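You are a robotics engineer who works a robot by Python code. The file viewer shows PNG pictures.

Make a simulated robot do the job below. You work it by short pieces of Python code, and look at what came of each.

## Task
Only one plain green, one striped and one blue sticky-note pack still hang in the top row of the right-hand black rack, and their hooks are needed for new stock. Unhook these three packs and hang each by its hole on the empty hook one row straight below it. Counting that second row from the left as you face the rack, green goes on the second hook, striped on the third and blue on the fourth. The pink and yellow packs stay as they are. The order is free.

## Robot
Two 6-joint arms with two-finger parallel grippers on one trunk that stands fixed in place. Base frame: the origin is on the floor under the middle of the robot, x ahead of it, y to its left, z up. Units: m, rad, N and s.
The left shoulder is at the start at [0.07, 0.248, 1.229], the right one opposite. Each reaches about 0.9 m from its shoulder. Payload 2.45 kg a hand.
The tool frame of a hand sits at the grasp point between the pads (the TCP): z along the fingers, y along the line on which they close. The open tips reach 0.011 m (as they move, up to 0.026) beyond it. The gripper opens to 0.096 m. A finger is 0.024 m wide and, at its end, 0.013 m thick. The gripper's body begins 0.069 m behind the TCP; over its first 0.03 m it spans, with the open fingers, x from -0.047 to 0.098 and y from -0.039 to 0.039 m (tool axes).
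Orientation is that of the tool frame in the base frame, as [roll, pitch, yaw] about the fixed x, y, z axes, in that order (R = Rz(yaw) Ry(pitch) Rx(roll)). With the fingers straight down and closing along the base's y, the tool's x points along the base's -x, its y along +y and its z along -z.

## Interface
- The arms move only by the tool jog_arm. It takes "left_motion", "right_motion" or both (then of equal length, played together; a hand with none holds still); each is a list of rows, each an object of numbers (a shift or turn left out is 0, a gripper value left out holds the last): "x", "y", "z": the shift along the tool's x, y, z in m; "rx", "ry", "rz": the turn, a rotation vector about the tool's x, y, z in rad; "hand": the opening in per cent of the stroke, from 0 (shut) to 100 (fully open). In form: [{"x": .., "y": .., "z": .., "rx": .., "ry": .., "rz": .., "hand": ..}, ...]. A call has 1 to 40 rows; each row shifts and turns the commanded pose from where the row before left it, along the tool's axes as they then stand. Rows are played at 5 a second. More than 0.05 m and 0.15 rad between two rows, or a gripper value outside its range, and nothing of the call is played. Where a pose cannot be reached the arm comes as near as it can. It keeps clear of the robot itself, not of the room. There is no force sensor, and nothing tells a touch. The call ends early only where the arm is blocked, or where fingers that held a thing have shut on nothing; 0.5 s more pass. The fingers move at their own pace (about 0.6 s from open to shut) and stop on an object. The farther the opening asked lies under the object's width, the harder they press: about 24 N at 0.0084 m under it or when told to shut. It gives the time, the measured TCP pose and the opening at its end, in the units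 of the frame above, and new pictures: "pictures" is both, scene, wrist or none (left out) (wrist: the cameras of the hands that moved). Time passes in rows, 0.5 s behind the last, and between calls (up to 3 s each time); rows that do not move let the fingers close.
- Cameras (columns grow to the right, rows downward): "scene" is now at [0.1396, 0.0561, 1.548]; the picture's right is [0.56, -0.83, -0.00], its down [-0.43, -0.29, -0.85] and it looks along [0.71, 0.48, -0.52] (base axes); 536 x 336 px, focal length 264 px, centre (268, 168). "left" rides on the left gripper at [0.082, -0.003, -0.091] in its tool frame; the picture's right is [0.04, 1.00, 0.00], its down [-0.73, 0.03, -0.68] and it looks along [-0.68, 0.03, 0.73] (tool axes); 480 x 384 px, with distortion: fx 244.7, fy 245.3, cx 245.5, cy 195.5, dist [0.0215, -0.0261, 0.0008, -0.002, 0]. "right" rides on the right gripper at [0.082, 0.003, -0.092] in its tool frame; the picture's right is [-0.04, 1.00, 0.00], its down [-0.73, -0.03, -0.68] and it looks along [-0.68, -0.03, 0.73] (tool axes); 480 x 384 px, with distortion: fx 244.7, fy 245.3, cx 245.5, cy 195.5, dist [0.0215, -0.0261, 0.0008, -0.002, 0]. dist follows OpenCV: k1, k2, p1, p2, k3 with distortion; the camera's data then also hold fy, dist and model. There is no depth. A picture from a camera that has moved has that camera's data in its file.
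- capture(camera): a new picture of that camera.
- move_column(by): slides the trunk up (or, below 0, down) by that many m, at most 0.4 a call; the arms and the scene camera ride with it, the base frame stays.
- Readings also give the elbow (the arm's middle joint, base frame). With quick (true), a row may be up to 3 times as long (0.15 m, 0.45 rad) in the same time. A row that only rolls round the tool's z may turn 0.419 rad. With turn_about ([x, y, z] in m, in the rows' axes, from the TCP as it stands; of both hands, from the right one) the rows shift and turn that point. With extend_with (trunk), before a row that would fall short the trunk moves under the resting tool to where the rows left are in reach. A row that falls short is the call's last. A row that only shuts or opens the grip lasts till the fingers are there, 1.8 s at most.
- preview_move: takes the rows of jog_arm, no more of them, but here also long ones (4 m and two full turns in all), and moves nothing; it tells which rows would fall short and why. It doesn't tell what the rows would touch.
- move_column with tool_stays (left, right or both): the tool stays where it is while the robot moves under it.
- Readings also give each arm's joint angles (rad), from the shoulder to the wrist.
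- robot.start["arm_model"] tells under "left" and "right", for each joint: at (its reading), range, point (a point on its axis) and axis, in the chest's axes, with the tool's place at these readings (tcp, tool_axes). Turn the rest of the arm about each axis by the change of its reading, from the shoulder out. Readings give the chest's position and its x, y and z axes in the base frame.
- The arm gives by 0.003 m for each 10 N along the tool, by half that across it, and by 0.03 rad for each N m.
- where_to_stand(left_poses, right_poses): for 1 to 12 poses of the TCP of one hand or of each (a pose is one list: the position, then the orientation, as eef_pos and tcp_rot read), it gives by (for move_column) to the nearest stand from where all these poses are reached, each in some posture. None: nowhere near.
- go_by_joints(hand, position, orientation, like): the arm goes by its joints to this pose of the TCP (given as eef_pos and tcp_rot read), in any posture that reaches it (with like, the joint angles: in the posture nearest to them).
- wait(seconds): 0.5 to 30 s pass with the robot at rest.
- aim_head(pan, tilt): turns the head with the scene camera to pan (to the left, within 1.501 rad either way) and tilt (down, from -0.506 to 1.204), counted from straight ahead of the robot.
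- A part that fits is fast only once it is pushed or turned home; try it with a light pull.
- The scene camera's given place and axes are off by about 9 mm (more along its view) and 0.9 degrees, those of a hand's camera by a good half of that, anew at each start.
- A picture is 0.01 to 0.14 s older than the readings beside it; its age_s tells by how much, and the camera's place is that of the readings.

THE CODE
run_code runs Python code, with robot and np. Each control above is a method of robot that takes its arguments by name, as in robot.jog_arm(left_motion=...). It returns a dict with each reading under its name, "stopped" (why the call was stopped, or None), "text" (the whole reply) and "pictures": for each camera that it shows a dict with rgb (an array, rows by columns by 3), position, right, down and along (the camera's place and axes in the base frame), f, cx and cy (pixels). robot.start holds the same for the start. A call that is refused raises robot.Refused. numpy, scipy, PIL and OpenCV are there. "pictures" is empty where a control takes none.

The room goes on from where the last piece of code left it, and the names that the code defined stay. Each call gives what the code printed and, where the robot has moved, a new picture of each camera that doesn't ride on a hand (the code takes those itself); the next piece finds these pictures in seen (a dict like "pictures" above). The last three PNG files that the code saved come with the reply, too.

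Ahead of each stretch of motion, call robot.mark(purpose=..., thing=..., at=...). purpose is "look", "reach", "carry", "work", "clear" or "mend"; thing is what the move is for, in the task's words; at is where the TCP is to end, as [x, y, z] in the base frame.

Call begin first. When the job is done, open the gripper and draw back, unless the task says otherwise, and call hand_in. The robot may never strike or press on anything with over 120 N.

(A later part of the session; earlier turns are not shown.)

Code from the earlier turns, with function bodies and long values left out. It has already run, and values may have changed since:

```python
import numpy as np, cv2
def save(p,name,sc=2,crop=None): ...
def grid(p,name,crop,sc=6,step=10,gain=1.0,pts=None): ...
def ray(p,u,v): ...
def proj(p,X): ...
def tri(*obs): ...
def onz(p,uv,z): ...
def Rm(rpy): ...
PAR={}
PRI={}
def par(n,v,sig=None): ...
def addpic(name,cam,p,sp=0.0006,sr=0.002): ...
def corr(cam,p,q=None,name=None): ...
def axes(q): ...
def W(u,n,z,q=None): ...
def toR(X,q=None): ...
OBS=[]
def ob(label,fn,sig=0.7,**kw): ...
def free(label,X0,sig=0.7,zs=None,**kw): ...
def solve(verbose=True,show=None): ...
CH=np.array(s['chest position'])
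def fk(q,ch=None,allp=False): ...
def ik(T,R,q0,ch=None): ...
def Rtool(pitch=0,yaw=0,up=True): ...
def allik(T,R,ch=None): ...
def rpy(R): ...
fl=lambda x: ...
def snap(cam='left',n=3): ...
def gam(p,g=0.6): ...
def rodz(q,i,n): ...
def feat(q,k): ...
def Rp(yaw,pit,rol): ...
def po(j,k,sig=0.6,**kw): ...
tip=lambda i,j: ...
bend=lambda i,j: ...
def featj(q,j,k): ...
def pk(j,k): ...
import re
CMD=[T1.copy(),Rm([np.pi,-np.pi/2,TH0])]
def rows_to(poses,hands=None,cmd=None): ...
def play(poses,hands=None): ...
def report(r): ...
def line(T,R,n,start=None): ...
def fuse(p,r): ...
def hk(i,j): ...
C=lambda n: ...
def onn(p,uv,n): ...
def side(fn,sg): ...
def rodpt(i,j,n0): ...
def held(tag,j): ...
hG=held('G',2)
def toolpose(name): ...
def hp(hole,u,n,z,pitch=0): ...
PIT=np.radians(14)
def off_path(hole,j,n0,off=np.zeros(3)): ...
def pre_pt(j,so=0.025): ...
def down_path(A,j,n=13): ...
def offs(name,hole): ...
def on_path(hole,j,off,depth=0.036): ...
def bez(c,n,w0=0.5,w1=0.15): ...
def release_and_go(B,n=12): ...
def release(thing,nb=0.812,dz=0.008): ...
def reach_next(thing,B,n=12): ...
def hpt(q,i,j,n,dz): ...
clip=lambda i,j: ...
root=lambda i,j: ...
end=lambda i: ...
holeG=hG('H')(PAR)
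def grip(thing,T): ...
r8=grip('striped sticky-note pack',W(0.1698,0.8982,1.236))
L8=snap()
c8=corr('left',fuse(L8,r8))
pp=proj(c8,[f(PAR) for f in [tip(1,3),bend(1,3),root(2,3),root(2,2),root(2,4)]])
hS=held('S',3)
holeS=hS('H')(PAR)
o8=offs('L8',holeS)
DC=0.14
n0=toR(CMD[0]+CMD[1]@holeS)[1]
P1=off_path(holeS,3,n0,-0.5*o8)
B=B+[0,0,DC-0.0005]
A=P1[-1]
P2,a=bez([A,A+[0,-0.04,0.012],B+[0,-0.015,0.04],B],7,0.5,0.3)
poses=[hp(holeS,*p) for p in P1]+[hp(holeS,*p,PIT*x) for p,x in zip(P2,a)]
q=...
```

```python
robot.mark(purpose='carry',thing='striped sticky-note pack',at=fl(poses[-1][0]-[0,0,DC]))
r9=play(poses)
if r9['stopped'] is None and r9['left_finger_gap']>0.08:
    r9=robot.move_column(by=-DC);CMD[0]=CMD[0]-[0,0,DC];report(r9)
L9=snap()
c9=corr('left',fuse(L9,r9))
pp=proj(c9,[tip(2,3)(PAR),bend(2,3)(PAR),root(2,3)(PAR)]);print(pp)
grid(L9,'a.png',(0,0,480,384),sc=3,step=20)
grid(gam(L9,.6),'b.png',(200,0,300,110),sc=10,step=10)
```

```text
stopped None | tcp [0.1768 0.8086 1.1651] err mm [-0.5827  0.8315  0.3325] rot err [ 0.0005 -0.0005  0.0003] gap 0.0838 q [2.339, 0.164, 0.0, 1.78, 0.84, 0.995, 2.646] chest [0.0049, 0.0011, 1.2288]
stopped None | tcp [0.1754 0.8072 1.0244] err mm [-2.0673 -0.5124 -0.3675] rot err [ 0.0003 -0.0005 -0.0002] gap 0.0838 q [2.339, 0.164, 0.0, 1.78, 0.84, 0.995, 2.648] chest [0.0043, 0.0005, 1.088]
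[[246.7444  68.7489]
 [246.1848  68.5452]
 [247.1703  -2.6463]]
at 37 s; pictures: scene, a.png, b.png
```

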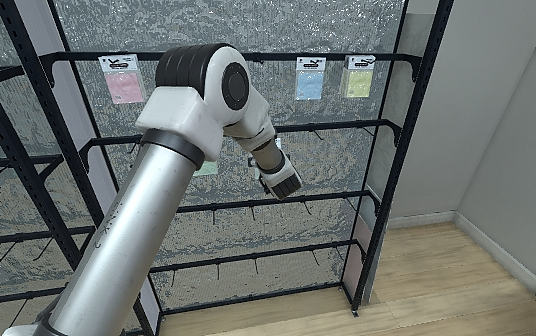

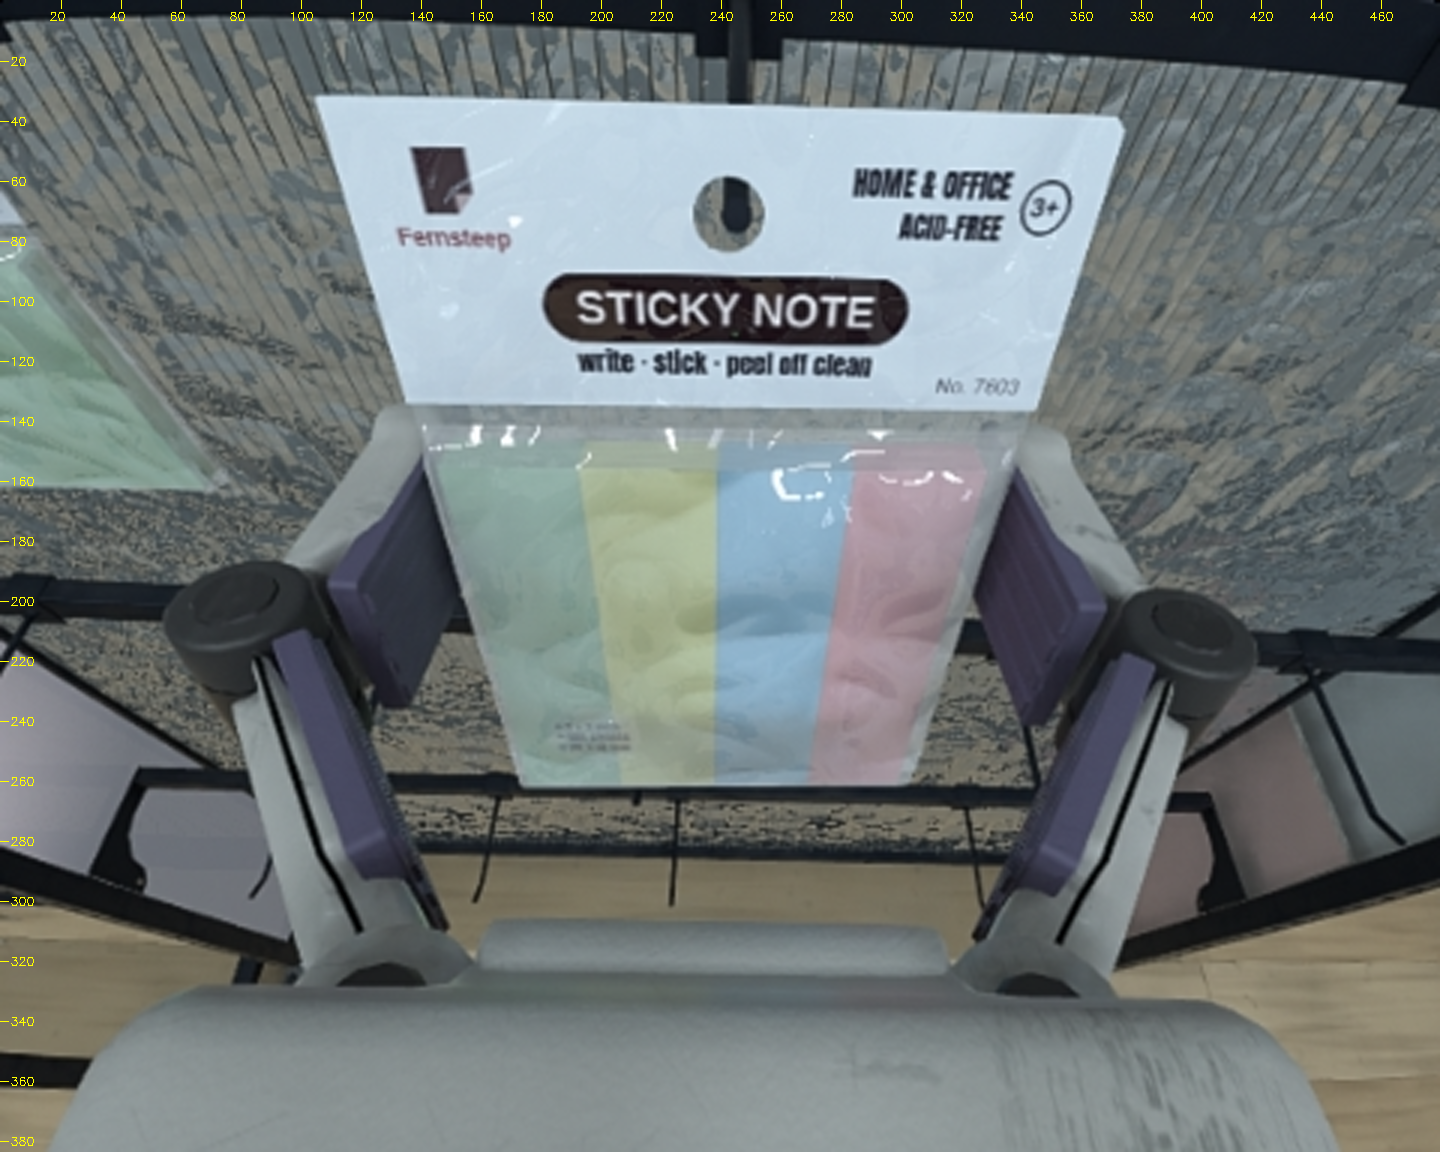

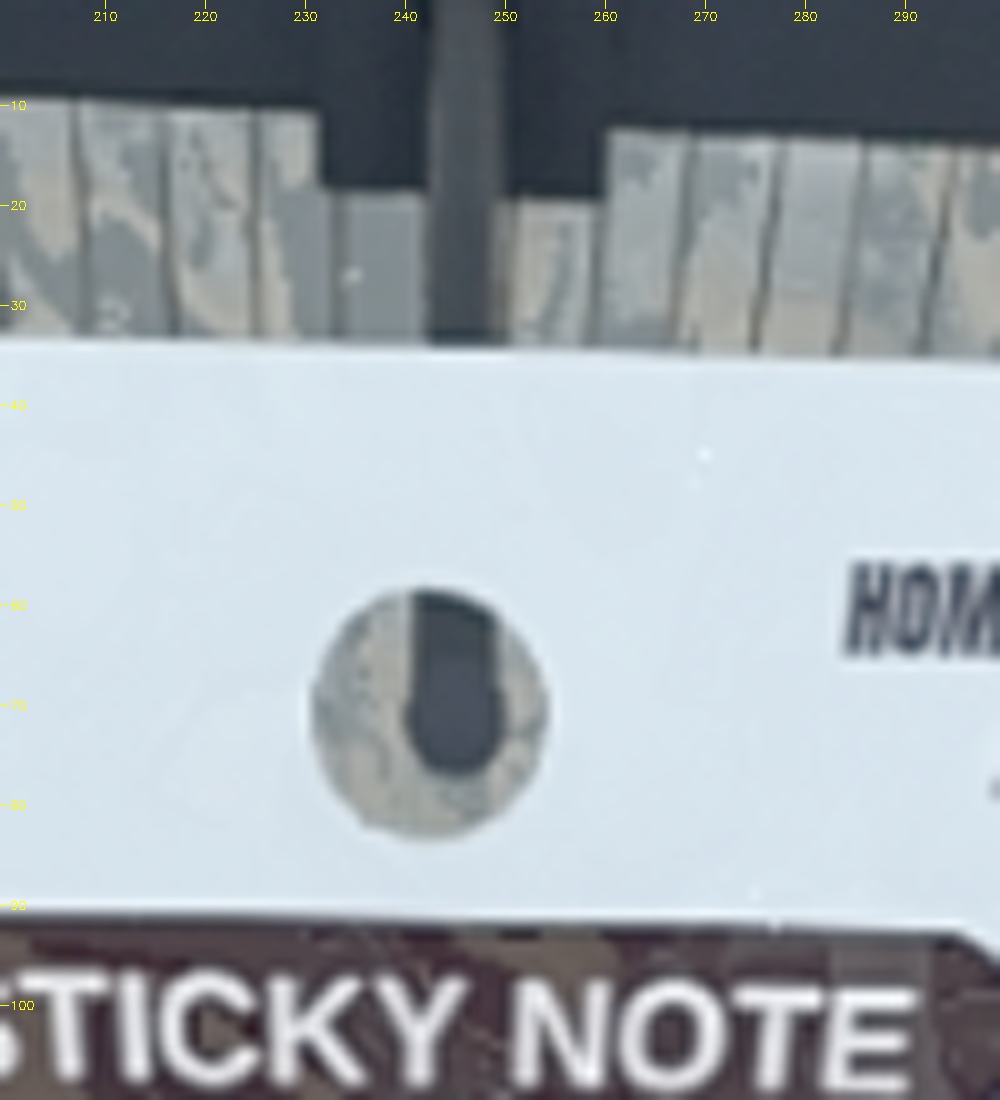

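```python
addpic('L9','left',fuse(L9,r9),0.0005,0.0015)
ob('t23',tip(2,3),0.4,L9=(245.0,71.5));ob('tl',side(tip(2,3),-1),0.4,L9=(240,71.3));ob('tr',side(tip(2,3),1),0.4,L9=(250,71.7));ob('rod23',rodpt(2,3,0.92),0.4,L9=(245.8,22))
solve(show=['th','dl2'])
holeS=hS('H')(PAR);o9=offs('L9',holeS);print(hk(2,3))
assert np.abs(o9).max()<0.0025
poses=on_path(holeS,3,0.85*o9)
robot.mark(purpose='carry',thing='striped sticky-note pack',at=fl(poses[-1][0]))
r10=play(poses)
L10=snap()
grid(L10,'a.png',(0,0,480,384),sc=3,step=20)
```

```text
cost 52.955045712493934 rms 0.30584170228907337
th=0.7850±0.0022; dl21=-0.0011±0.0024; dl22=0.0061±0.0023; dl23=0.0055±0.0023; dl24=0.0054±0.0024; dl25=0.0072±0.0028
hole actual [0.1752 0.8185 1.0696] cmd [0.1766 0.8188 1.0693] off mm [-1.4525 -0.2885  0.2893]
('tip', array([0.1763, 0.8406, 1.0568]), 'bend', array([0.1763, 0.8585, 1.0467]), 'root', array([0.1763, 0.9496, 1.0468]))
stopped None | tcp [0.177  0.8951 1.0006] err mm [-1.2243  0.3533  0.8065] rot err [ 0.0004 -0.0001 -0.0018] gap 0.0838 q [2.079, 0.258, 0.0, 1.454, 0.62, 1.126, 2.698] chest [0.0048, 0.0007, 1.088]
at 40 s; pictures: scene, a.png
```

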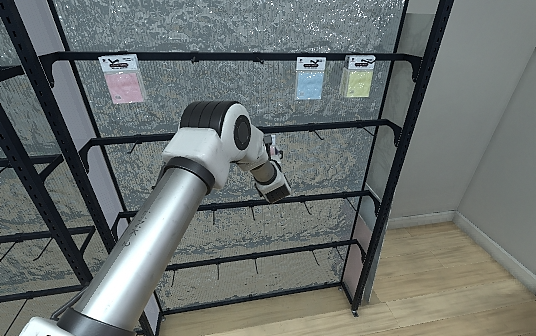

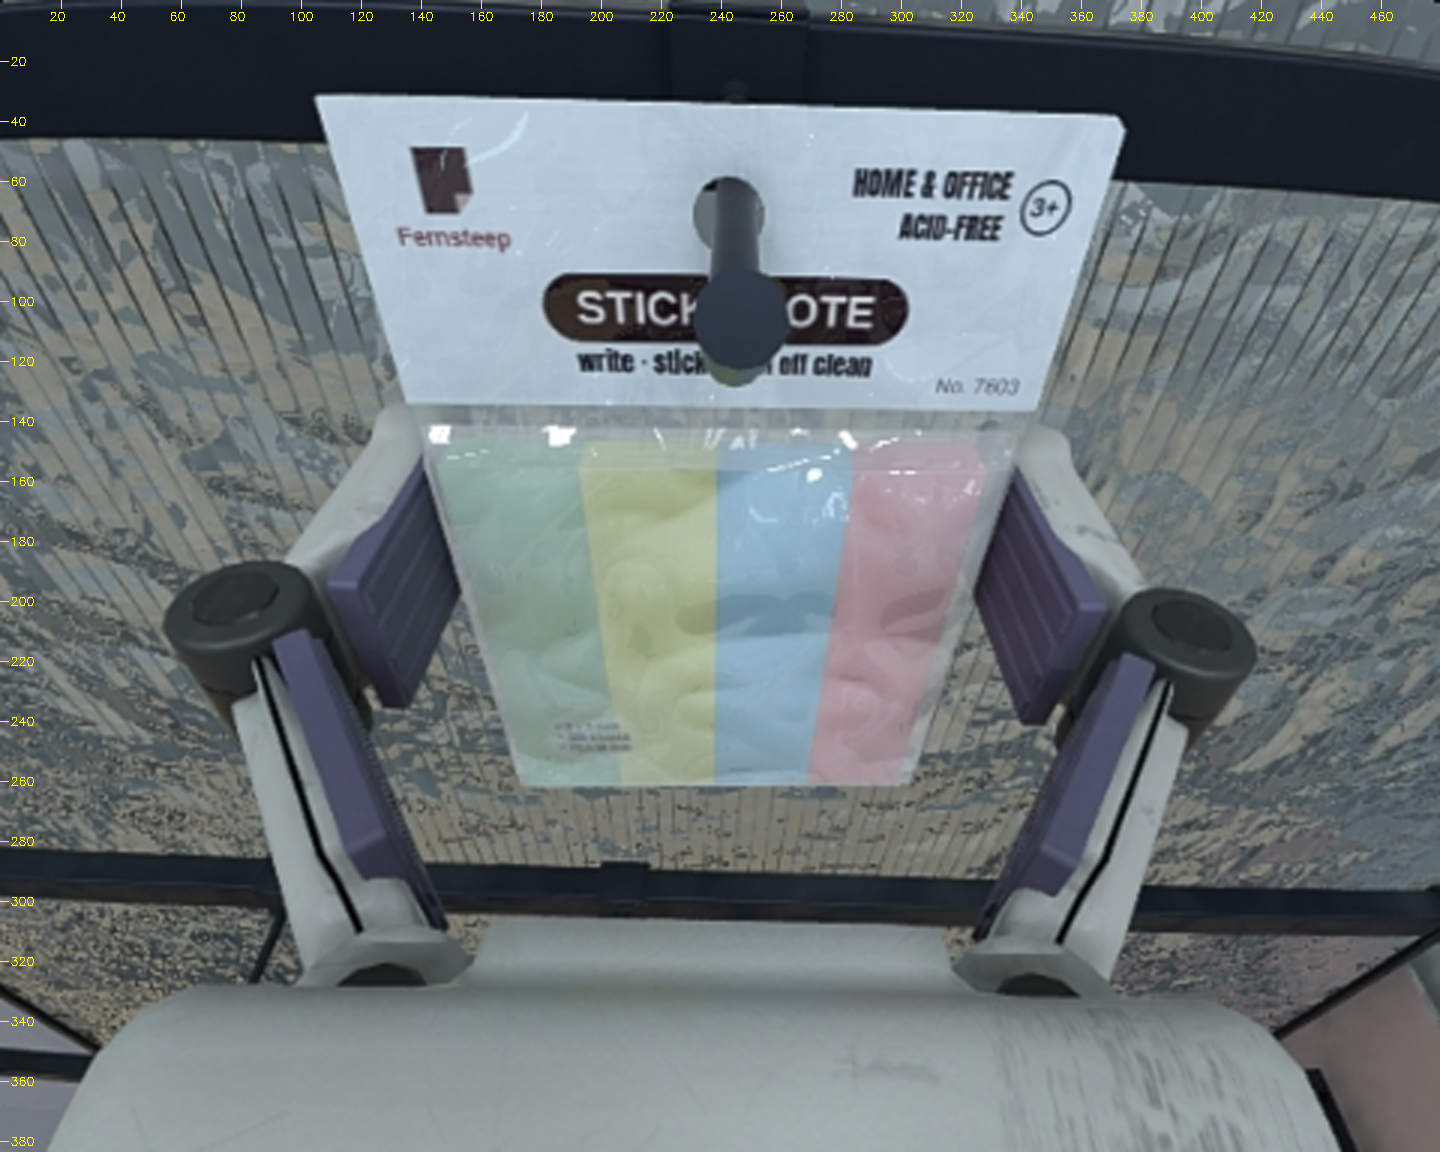

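```python
r11=release('striped sticky-note pack');L11=snap(n=1)
r12=reach_next('blue sticky-note pack',[PAR['u14']+0.001,0.81,1.240],11)
L12=snap()
c12=corr('left',fuse(L12,r12))
pp=proj(c12,[f(PAR) for f in [tip(2,4),bend(2,4),root(2,4),tip(1,4),bend(1,4)]+[pk(4,k) for k in['TL','TR','CL','CR','BL','BR','LG','CI','H']]]);print(pp)
grid(gam(L12,.8),'a.png',(0,0,480,384),sc=3,step=20,pts=pp)
grid(gam(L12,.8),'b.png',(150,0,350,110),sc=7,step=10)
grid(gam(L12,.6),'c.png',(180,165,330,310),sc=7,step=10)
```

```text
stopped None | tcp [0.1752 0.8137 1.0058] err mm [-2.9577  1.7419 -1.9935] rot err [-0.0006 -0.0017 -0.0005] gap 0.096 q [2.19, 0.162, 0.0, 1.761, 0.679, 1.293, 2.808] chest [0.0048, 0.0005, 1.088]
stopped None | tcp [0.322  0.8096 1.2421] err mm [ 2.3759 -0.4387  2.1   ] rot err [ 0.0026 -0.0028  0.0005] gap 0.096 q [2.379, -0.098, 0.0, 1.208, 1.302, 0.895, 2.096] chest [0.0042, -0.0007, 1.0899]
[[274.4412 295.3676]
 [272.1314 284.0421]
 [267.3258 223.6144]
 [237.7904  39.1413]
 [237.9381  54.3327]
 [168.4682  18.0052]
 [311.1049  28.6369]
 [176.4978  79.7907]
 [299.4148  88.9868]
 [190.3742 180.2673]
 [278.9755 186.7204]
 [188.6023  35.0447]
 [297.4277  45.4928]
 [239.1159  44.1248]]
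at 45 s; pictures: scene, a.png, b.png, c.png
```

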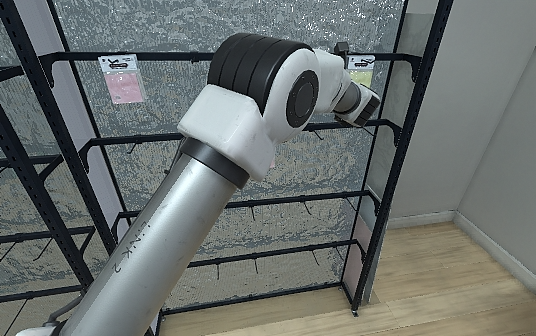

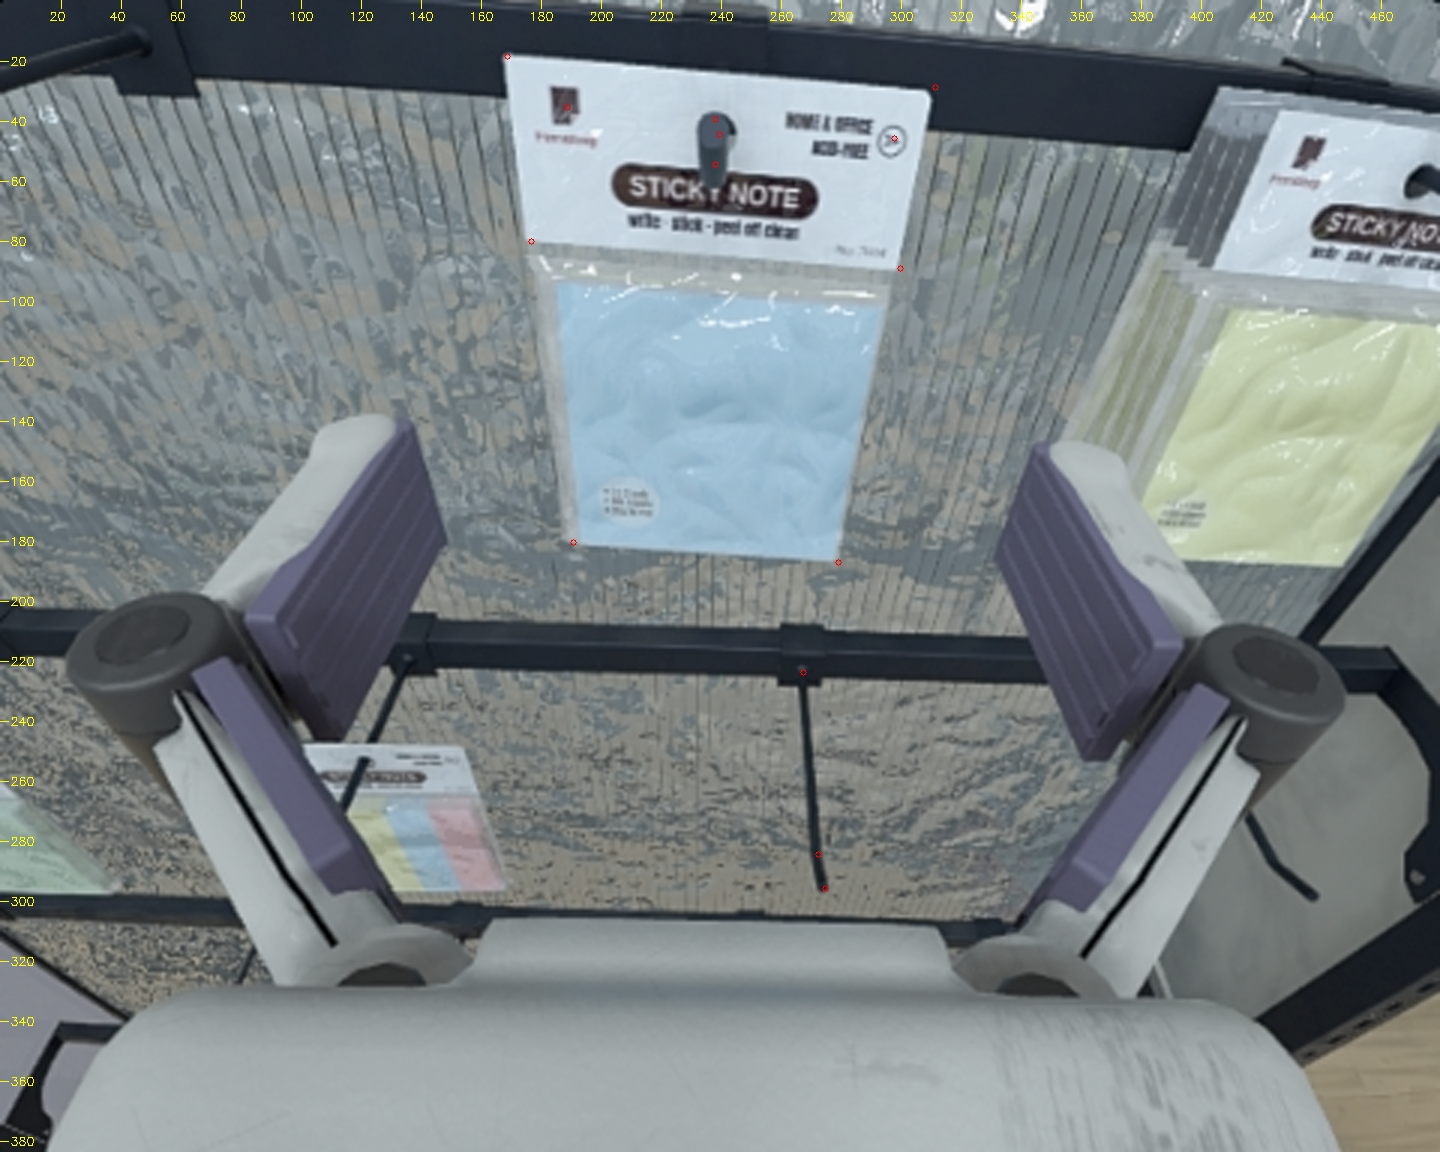

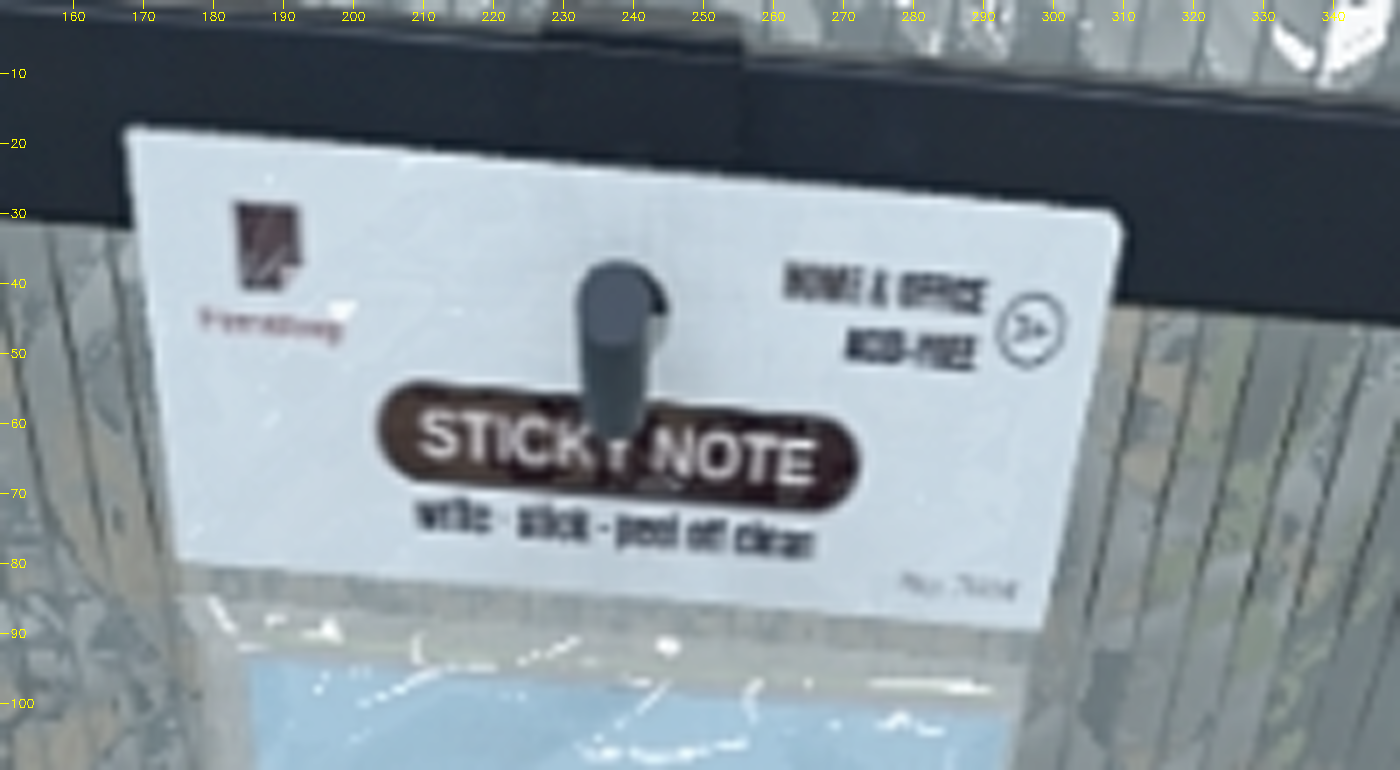

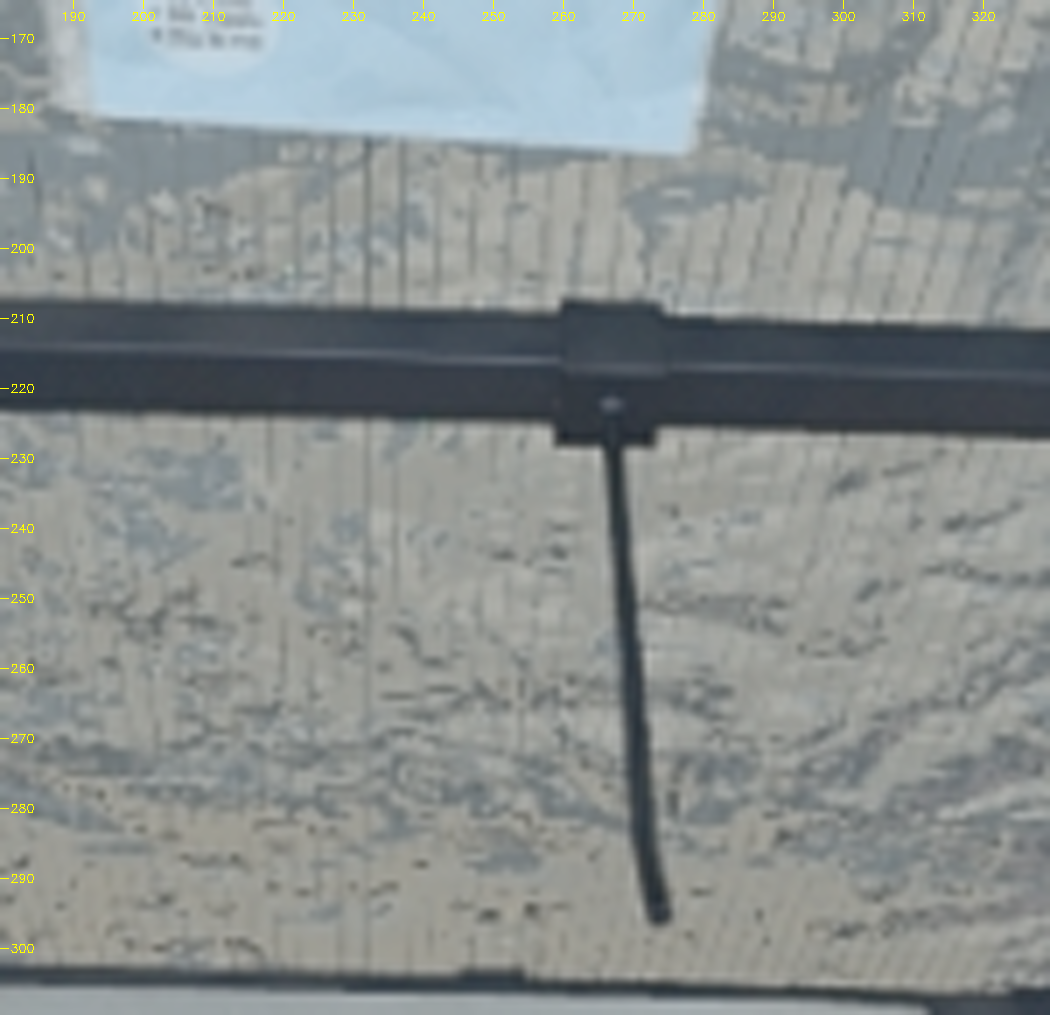

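```python
addpic('L12','left',fuse(L12,r12),0.0005,0.0015)
for k,uv,sg in [('TL',(167.2,17.5),.6),('TR',(310.8,29.6),.7),('CL',(175.2,79.6),.6),('CR',(298.2,89.7),.6),('LG',(187.7,34.8),.6),('CI',(296.8,46.6),.6),('H',(238.6,43.8),.7),('BL',(189.5,180.8),1),('BR',(279,186.5),1)]: po(4,k,sg,L12=uv)
ob('t14',tip(1,4),.5,L12=(237.4,42.8));ob('tl',side(tip(1,4),-1),.4,L12=(231.9,42.6));ob('tr',side(tip(1,4),1),.5,L12=(242.9,43));ob('b14',bend(1,4),1,L12=(237.1,57.7))
ob('t24',tip(2,4),.5,L12=(273.6,295.1));ob('r24',root(2,4),L12=(266.8,223.1));ob('c24',clip(2,4),L12=(266.5,217.8));ob('r23',root(2,3),1,L12=(135.5,219.5));ob('t25',tip(2,5),1,L12=(437.7,298));ob('b25',bend(2,5),1,L12=(424,286));ob('r13',root(1,3),1.2,L12=(45,13.3))
solve(show=['th','dl1','p'])
print(hk(1,4));print(hk(2,4))
for k in ['H','CL','CR','BL','BR']: print(k,toR(pk(4,k)(PAR)))
o12=offs('L12',holeS)
print(toR(fuse(L11,r11)['T']),toR(fuse(L12,r12)['T']),toR(fuse(L10,r10)['T']))
```

```text
cost 58.22262901603459 rms 0.31112443896353675
th=0.7854±0.0021; pn2=0.9065±0.0016; pn3=0.8993±0.0011; pn4=0.8944±0.0013; pyaw2=-0.0324±0.0140; ppit2=-0.0167±0.0129; prol2=-0.0168±0.0032; pyaw3=0.0296±0.0121; ppit3=-0.0198±0.0108; prol3=-0.0119±0.0034; pyaw4=-0.0379±0.0133; ppit4=-0.0158±0.0118; prol4=0.0211±0.0037; dl12=0.0056±0.0023; dl13=0.0149±0.0023; dl14=0.0054±0.0029; psx2=1.0000±0.0001; psz2=1.0000±0.0001; psx3=0.9963±0.0079; psz3=0.9998±0.0092; psx4=0.9970±0.0088; psz4=0.9988±0.0100
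('tip', array([0.3193, 0.8402, 1.2903]), 'bend', array([0.319 , 0.8583, 1.2802]), 'root', array([0.3186, 0.9495, 1.2799]))
('tip', array([0.3622, 0.8403, 1.0571]), 'bend', array([0.3622, 0.8584, 1.047 ]), 'root', array([0.3622, 0.9495, 1.0468]))
H [0.3188 0.8944 1.2787]
CL [0.2762 0.8956 1.2558]
CR [0.3604 0.8924 1.2541]
BL [0.2762 0.89   1.1722]
BR [0.3565 0.8869 1.1705]
hole actual [0.3218 0.8096 1.2882] cmd [0.3193 0.8099 1.2859] off mm [ 2.535  -0.2439  2.3642]
[0.1753 0.8131 1.0061] [0.3223 0.8097 1.2423] [0.1774 0.8954 1.0009]
at 45 s; pictures: none, as the robot has not moved
```

```python
G=np.array([0.3178,0.8937,1.2327])
robot.mark(purpose='reach',thing='blue sticky-note pack',at=fl(W(*G)))
r13=play(line(W(*(G-0.5*o12)),Rtool(),6))
L13=snap(n=1);e=toR(fuse(L13,r13)['T'])-G;print('err to goal',e*1000)
e[1]=0
ps=line(CMD[0]-(W(*e) if np.abs(e).max()>0.0012 else 0),CMD[1],2)
r14=play(ps+[ps[-1]]*2,[96,88,82,74])
L14=snap()
c14=corr('left',fuse(L14,r14))
pp=proj(c14,[f(PAR) for f in [tip(1,4),bend(1,4),root(2,3),root(2,4),root(2,5)]]);print(pp)
grid(gam(L14,.7),'a.png',(0,0,480,384),sc=3,step=20,pts=pp)
grid(gam(L14,.8),'b.png',(80,0,410,150),sc=4,step=10)
grid(gam(L14,.7),'c.png',(210,45,310,185),sc=8,step=10)
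```

```text
stopped None | tcp [0.3175 0.8964 1.2314] err mm [ 0.9978  2.5884 -0.1179] rot err [ 0.0022 -0.0018  0.0001] gap 0.096 q [2.176, 0.026, 0.0, 0.84, 1.319, 0.796, 1.906] chest [0.0042, -0.0004, 1.0899]
err to goal [-0.0093  2.5954 -0.9798]
stopped None | tcp [0.3175 0.8958 1.2315] err mm [ 0.9271  1.952  -0.0179] rot err [-0.0018 -0.0014  0.0024] gap 0.0841 q [2.178, 0.024, 0.0, 0.845, 1.316, 0.798, 1.908] chest [0.0043, -0.0005, 1.0899]
[[257.2338  99.5894]
 [249.6519 113.0465]
 [111.4886 272.7445]
 [276.5122 275.4555]
 [430.903  278.335 ]]
at 48 s; pictures: scene, a.png, b.png, c.png
```

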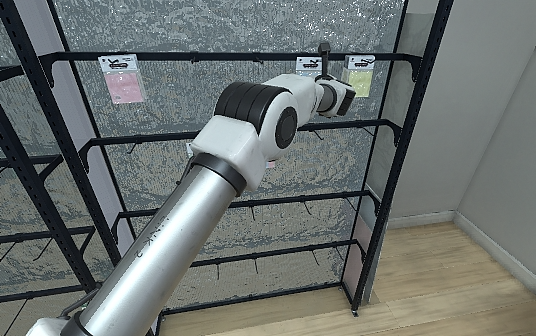

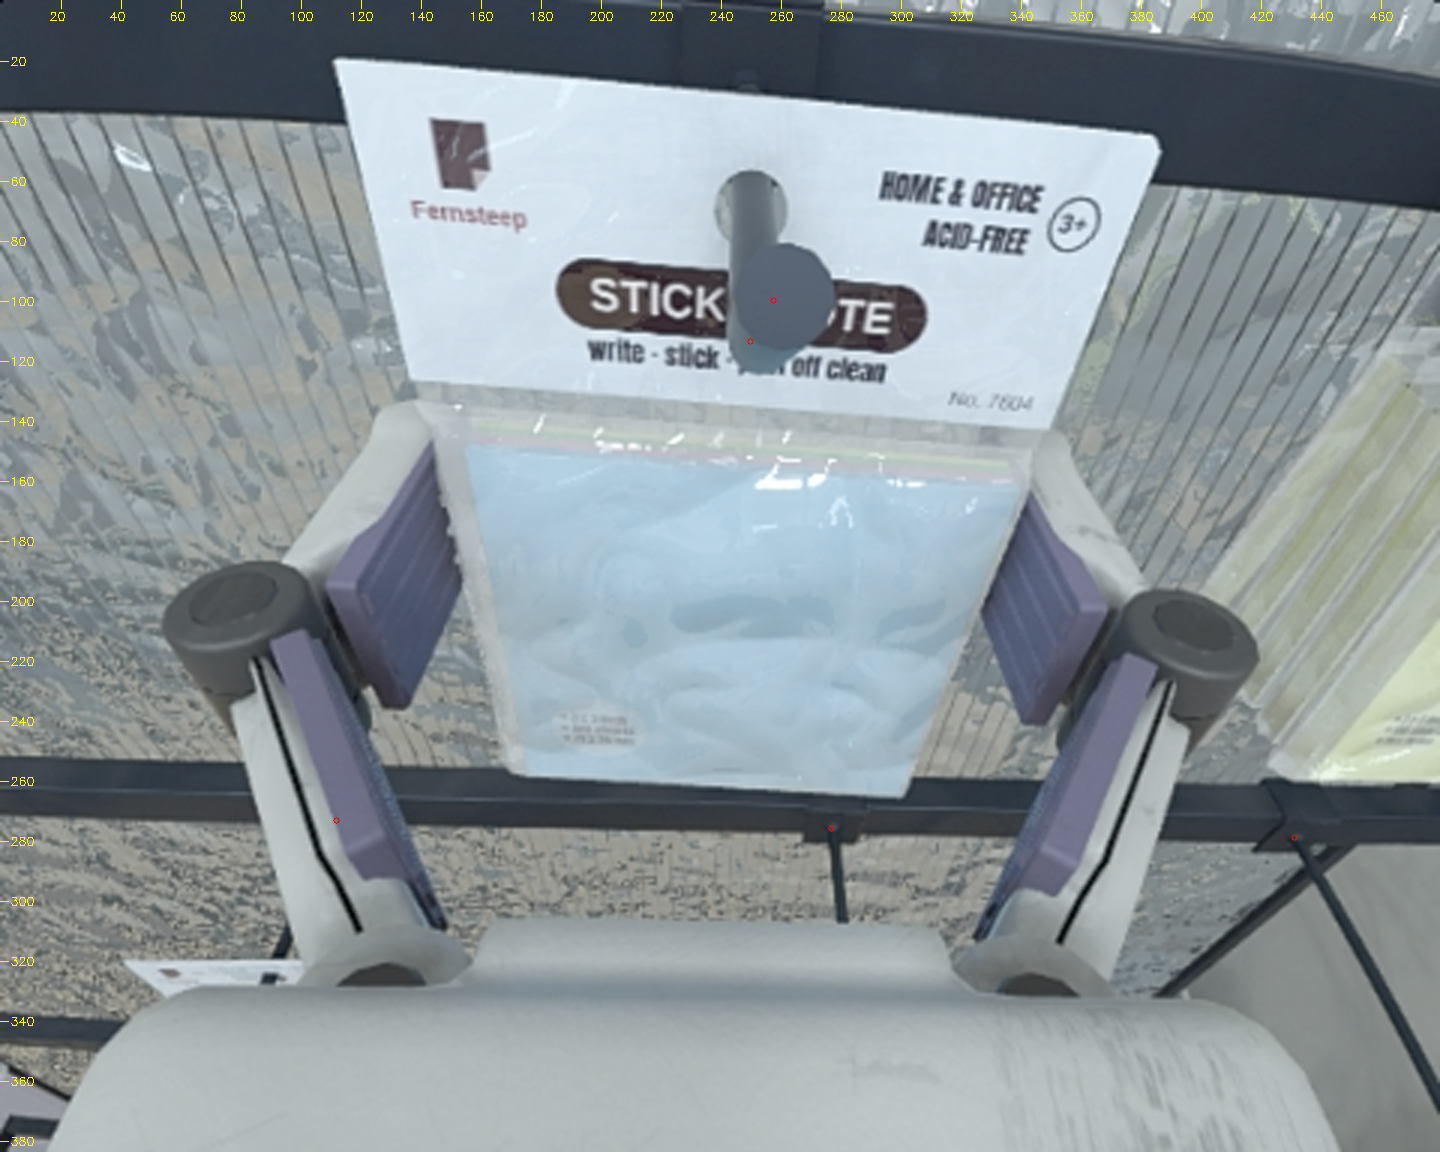

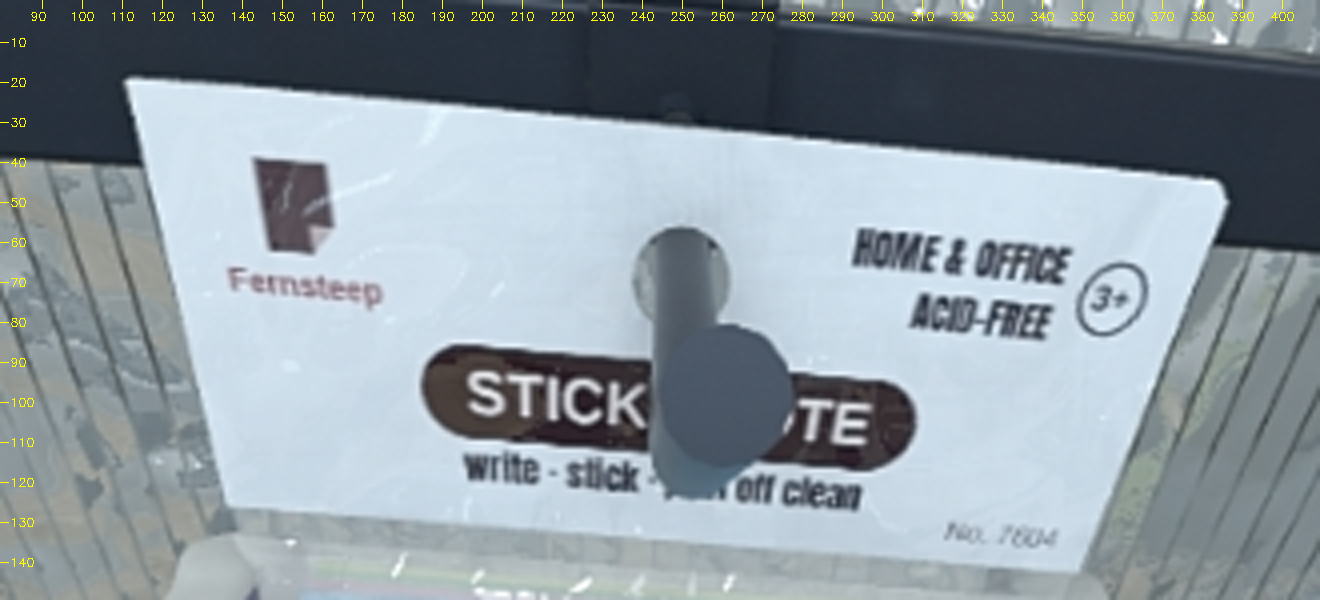

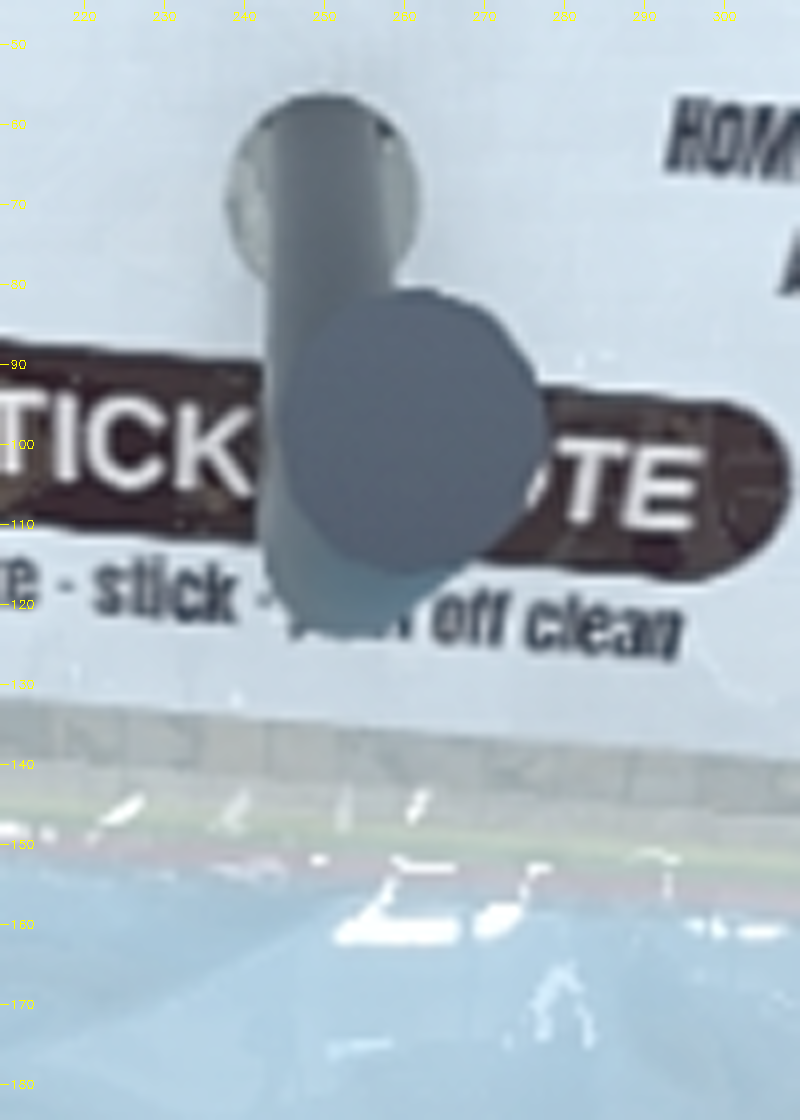

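```python
addpic('L14','left',fuse(L14,r14),0.0005,0.0015)
ob('t14',tip(1,4),0.5,L14=(261,98.5));ob('tl',side(tip(1,4),-1),0.4,L14=(244.4,98));ob('tr',side(tip(1,4),1),0.4,L14=(277.6,99))
f=rodpt(1,4,0.893);ob('rl',side(f,-1),0.4,L14=(243,69.7));ob('rr',side(f,1),0.4,L14=(257.5,70.3));ob('b14',bend(1,4),1.5,L14=(252.5,113))
ob('r24',root(2,4),1,L14=(277,275.7));ob('r25',root(2,5),1,L14=(431,278.5))
hB=held('B',4)
for k,uv,sg in [('TL',(110.5,18.6),.6),('TR',(388.2,44.7),.8),('CL',(136.3,126),.6),('CR',(349,142.3),.6),('LG',(153,51.2),.6),('CI',(357.2,74.2),.6),('H',(249.7,69.4),.4),('HL',(237.5,68.5),.4),('HR',(262,70.3),.4),('BL',(168.5,257.5),1),('BR',(301,265.3),1)]: ob('held'+k,hB(k),sg,LT=uv)
solve(show=['th','dl1','gB'])
holeB=hB('H')(PAR);o14=offs('L14',holeB);print(hk(1,4));print(hk(2,4))
n0=toR(CMD[0]+CMD[1]@holeB)[1]
P1=off_path(holeB,4,n0,-np.array([0.0,0.0015,-0.0005]));P2,a=down_path(P1[-1],4)
poses=[hp(holeB,*p) for p in P1]+[hp(holeB,*p,PIT*x) for p,x in zip(P2,a)]
print(P1,P2)
pv=robot.preview_move(left_motion=rows_to(poses))['text'];print(pv)
if 'every row is in reach' in pv and np.abs(o14).max()<0.004:
    robot.mark(purpose='carry',thing='blue sticky-note pack',at=fl(poses[-1][0]))
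    r15=play(poses)
    L15=snap()
    c15=corr('left',fuse(L15,r15))
    print(proj(c15,[tip(2,4)(PAR),bend(2,4)(PAR),root(2,4)(PAR)]))
    grid(L15,'a.png',(0,0,480,384),sc=3,step=20)
    grid(gam(L15,.6),'b.png',(200,0,300,110),sc=10,step=10)
```

```text
cost 61.888280355951444 rms 0.3105724504503283
th=0.7851±0.0020; dl12=0.0056±0.0023; dl13=0.0149±0.0023; dl14=0.0057±0.0024; gBx=0.0469±0.0006; gBy=0.0018±0.0002; gBz=-0.0013±0.0010; gByaw=-0.0168±0.0065; gBpit=-0.0104±0.0083; gBrol=0.0350±0.0026
hole actual [0.3189 0.8946 1.2785] cmd [0.318  0.8927 1.2784] off mm [0.8956 1.9772 0.1048]
('tip', array([0.3192, 0.8401, 1.2904]), 'bend', array([0.3189, 0.8581, 1.2802]), 'root', array([0.3188, 0.9497, 1.2798]))
('tip', array([0.3621, 0.8405, 1.057 ]), 'bend', array([0.3621, 0.8585, 1.0469]), 'root', array([0.3622, 0.9497, 1.0467]))
[[0.3189 0.8897 1.2801]
 [0.3189 0.8761 1.2807]
 [0.3189 0.8626 1.2807]
 [0.3189 0.8556 1.2817]
 [0.319  0.8496 1.2846]
 [0.3191 0.8436 1.2881]
 [0.3192 0.8366 1.292 ]
 [0.3194 0.8279 1.2969]] [[0.3203 0.8149 1.2957]
 [0.3236 0.8021 1.2837]
 [0.3283 0.7936 1.2639]
 [0.3336 0.7884 1.2399]
 [0.3393 0.786  1.2136]
 [0.3448 0.786  1.1863]
 [0.3499 0.7881 1.1594]
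 [0.3543 0.792  1.1342]
 [0.3579 0.7975 1.112 ]
 [0.3603 0.8039 1.0939]
 [0.3616 0.8106 1.0806]
 [0.3621 0.816  1.0725]
 [0.3621 0.8187 1.0693]]
every row is in reach
stopped None | tcp [0.3614 0.8089 1.0229] err mm [ 0.9989  0.344  -0.6076] rot err [-0.0031  0.0016  0.0031] gap 0.0841 q [2.061, -0.138, 0.0, 1.131, 1.395, 0.86, 2.22] chest [0.0044, -0.0008, 1.0899]
[[246.0201  68.4236]
 [245.4705  68.3221]
 [246.2909  -3.4833]]
at 53 s; pictures: scene, a.png, b.png
```

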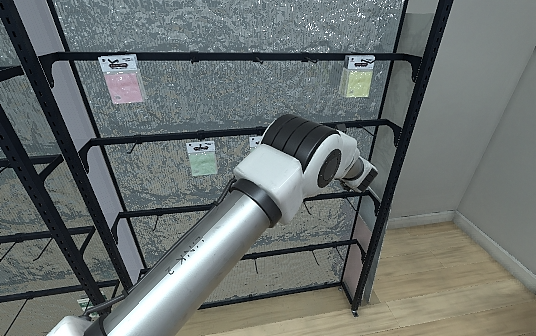

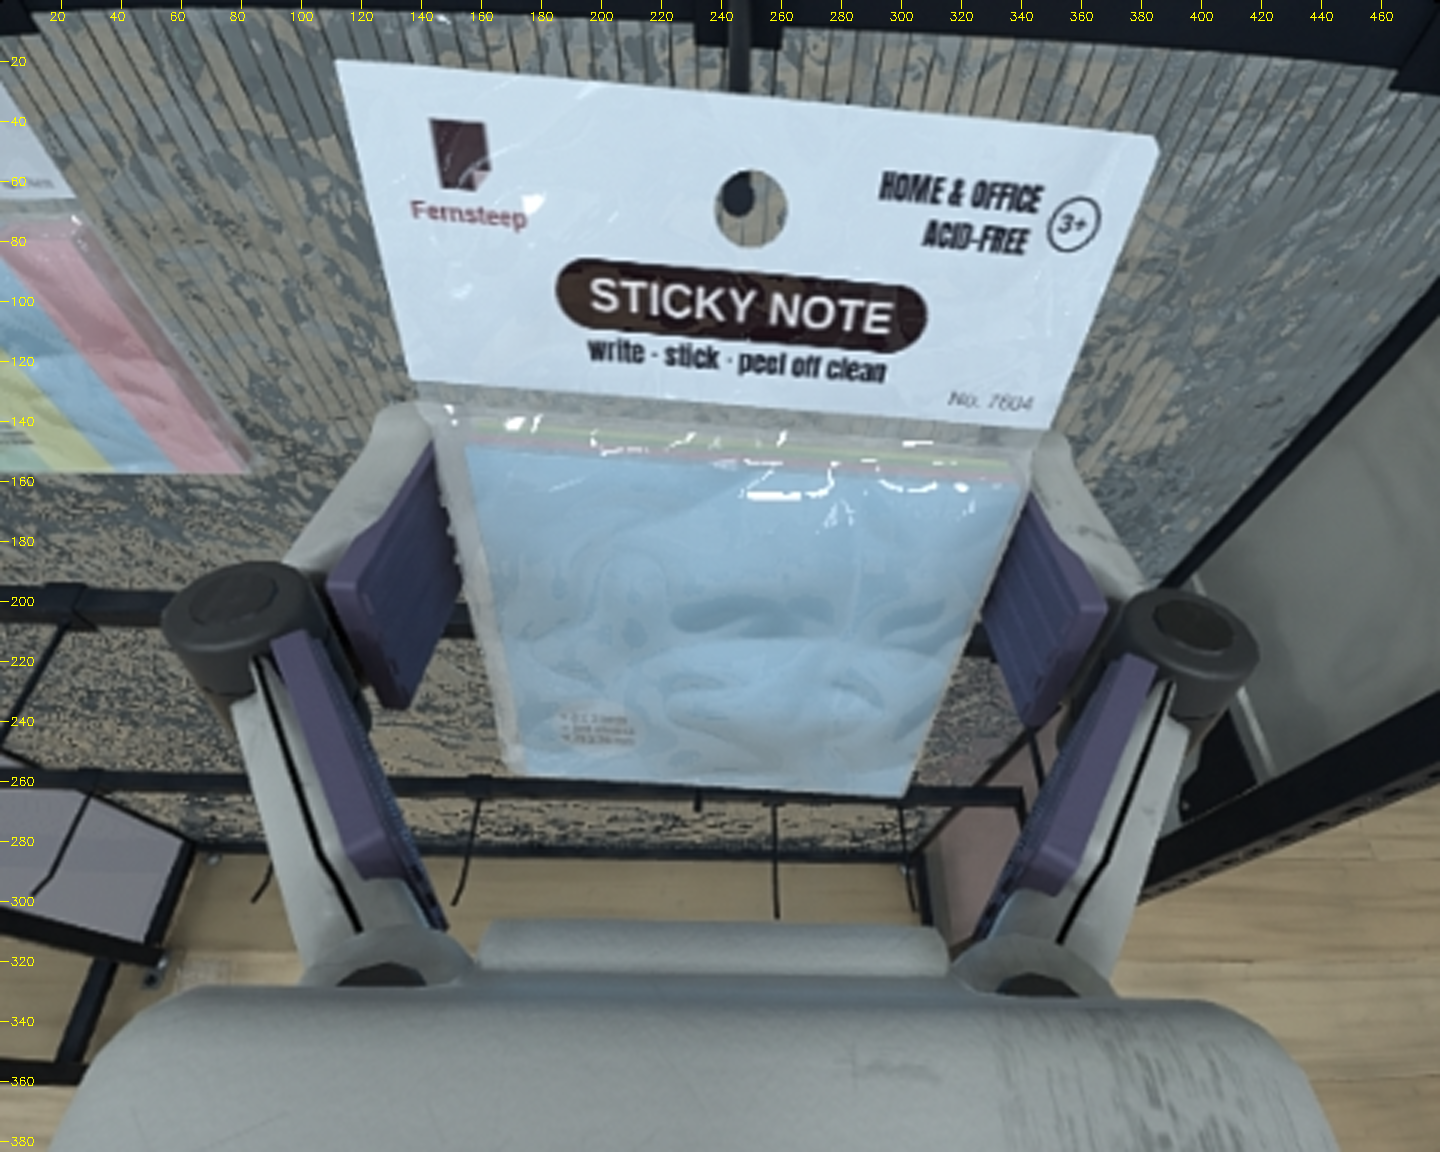

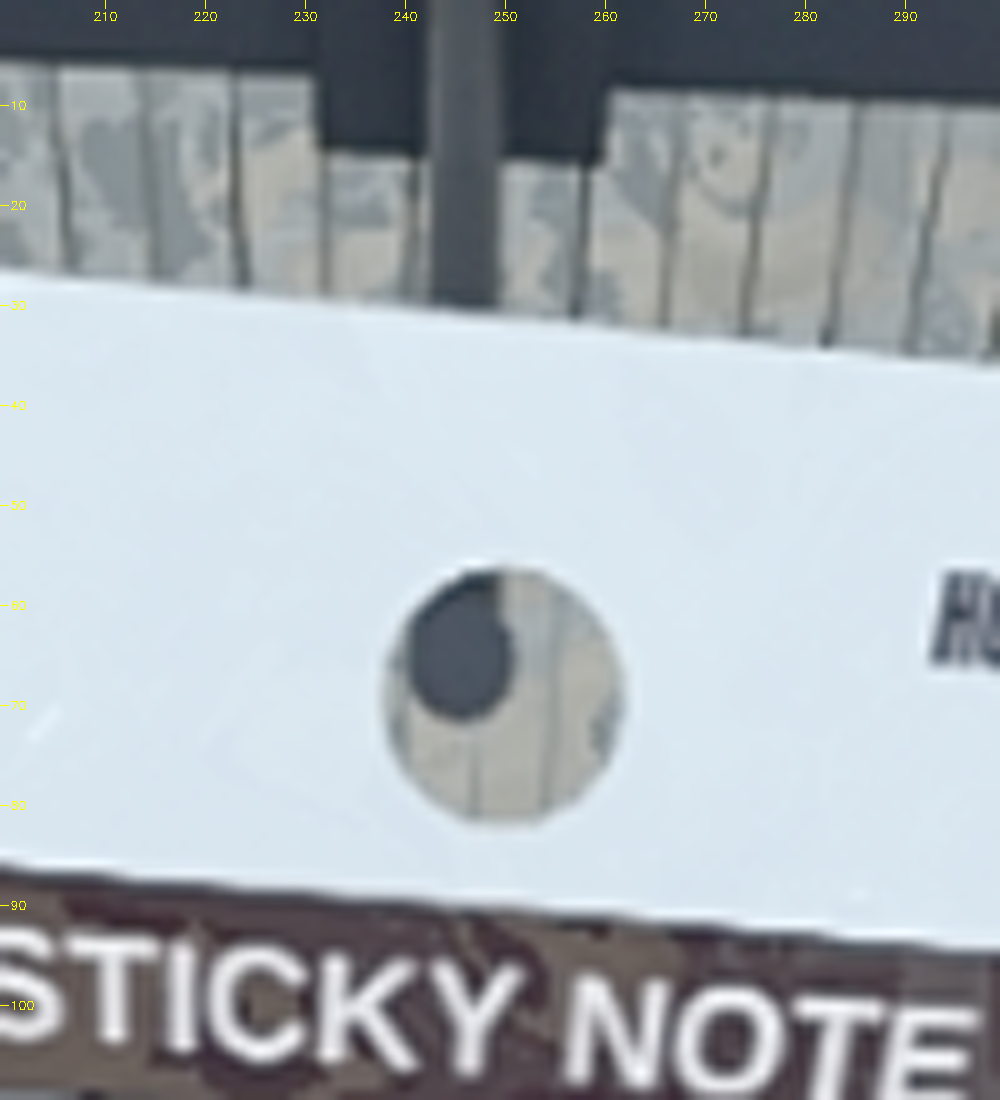

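```python
addpic('L15','left',fuse(L15,r15),0.0005,0.0015)
ob('t24',tip(2,4),0.4,L15=(245.6,66.0));ob('tl',side(tip(2,4),-1),0.4,L15=(240.5,65.8));ob('tr',side(tip(2,4),1),0.4,L15=(250.8,66.2));ob('rod24',rodpt(2,4,0.92),0.4,L15=(246.0,22))
solve(show=['th','dl2'])
holeB=hB('H')(PAR);o15=offs('L15',holeB);print(hk(2,4))
assert np.abs(o15).max()<0.003
poses=on_path(holeB,4,0.9*o15)
pv=robot.preview_move(left_motion=rows_to(poses))['text'];print(pv)
assert 'every row is in reach' in pv
robot.mark(purpose='carry',thing='blue sticky-note pack',at=fl(poses[-1][0]))
r16=play(poses)
L16=snap()
grid(L16,'a.png',(0,0,480,384),sc=3,step=20)
```

```text
cost 62.73785764861627 rms 0.3094614915399125
th=0.7849±0.0019; dl21=-0.0014±0.0023; dl22=0.0058±0.0023; dl23=0.0052±0.0022; dl24=0.0053±0.0022; dl25=0.0052±0.0024
hole actual [0.3628 0.8188 1.0686] cmd [0.362  0.8187 1.0692] off mm [ 0.8961  0.0906 -0.6377]
('tip', array([0.3618, 0.8405, 1.0576]), 'bend', array([0.3618, 0.8585, 1.0474]), 'root', array([0.3619, 0.9498, 1.047 ]))
every row is in reach
stopped None | tcp [0.3583 0.8965 1.0001] err mm [-0.9017  0.8272 -0.3166] rot err [-0.0013  0.0019  0.0021] gap 0.0841 q [1.726, -0.023, 0.0, 0.627, 1.161, 0.911, 2.189] chest [0.0046, -0.0005, 1.0899]
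at 56 s; pictures: scene, a.png
```

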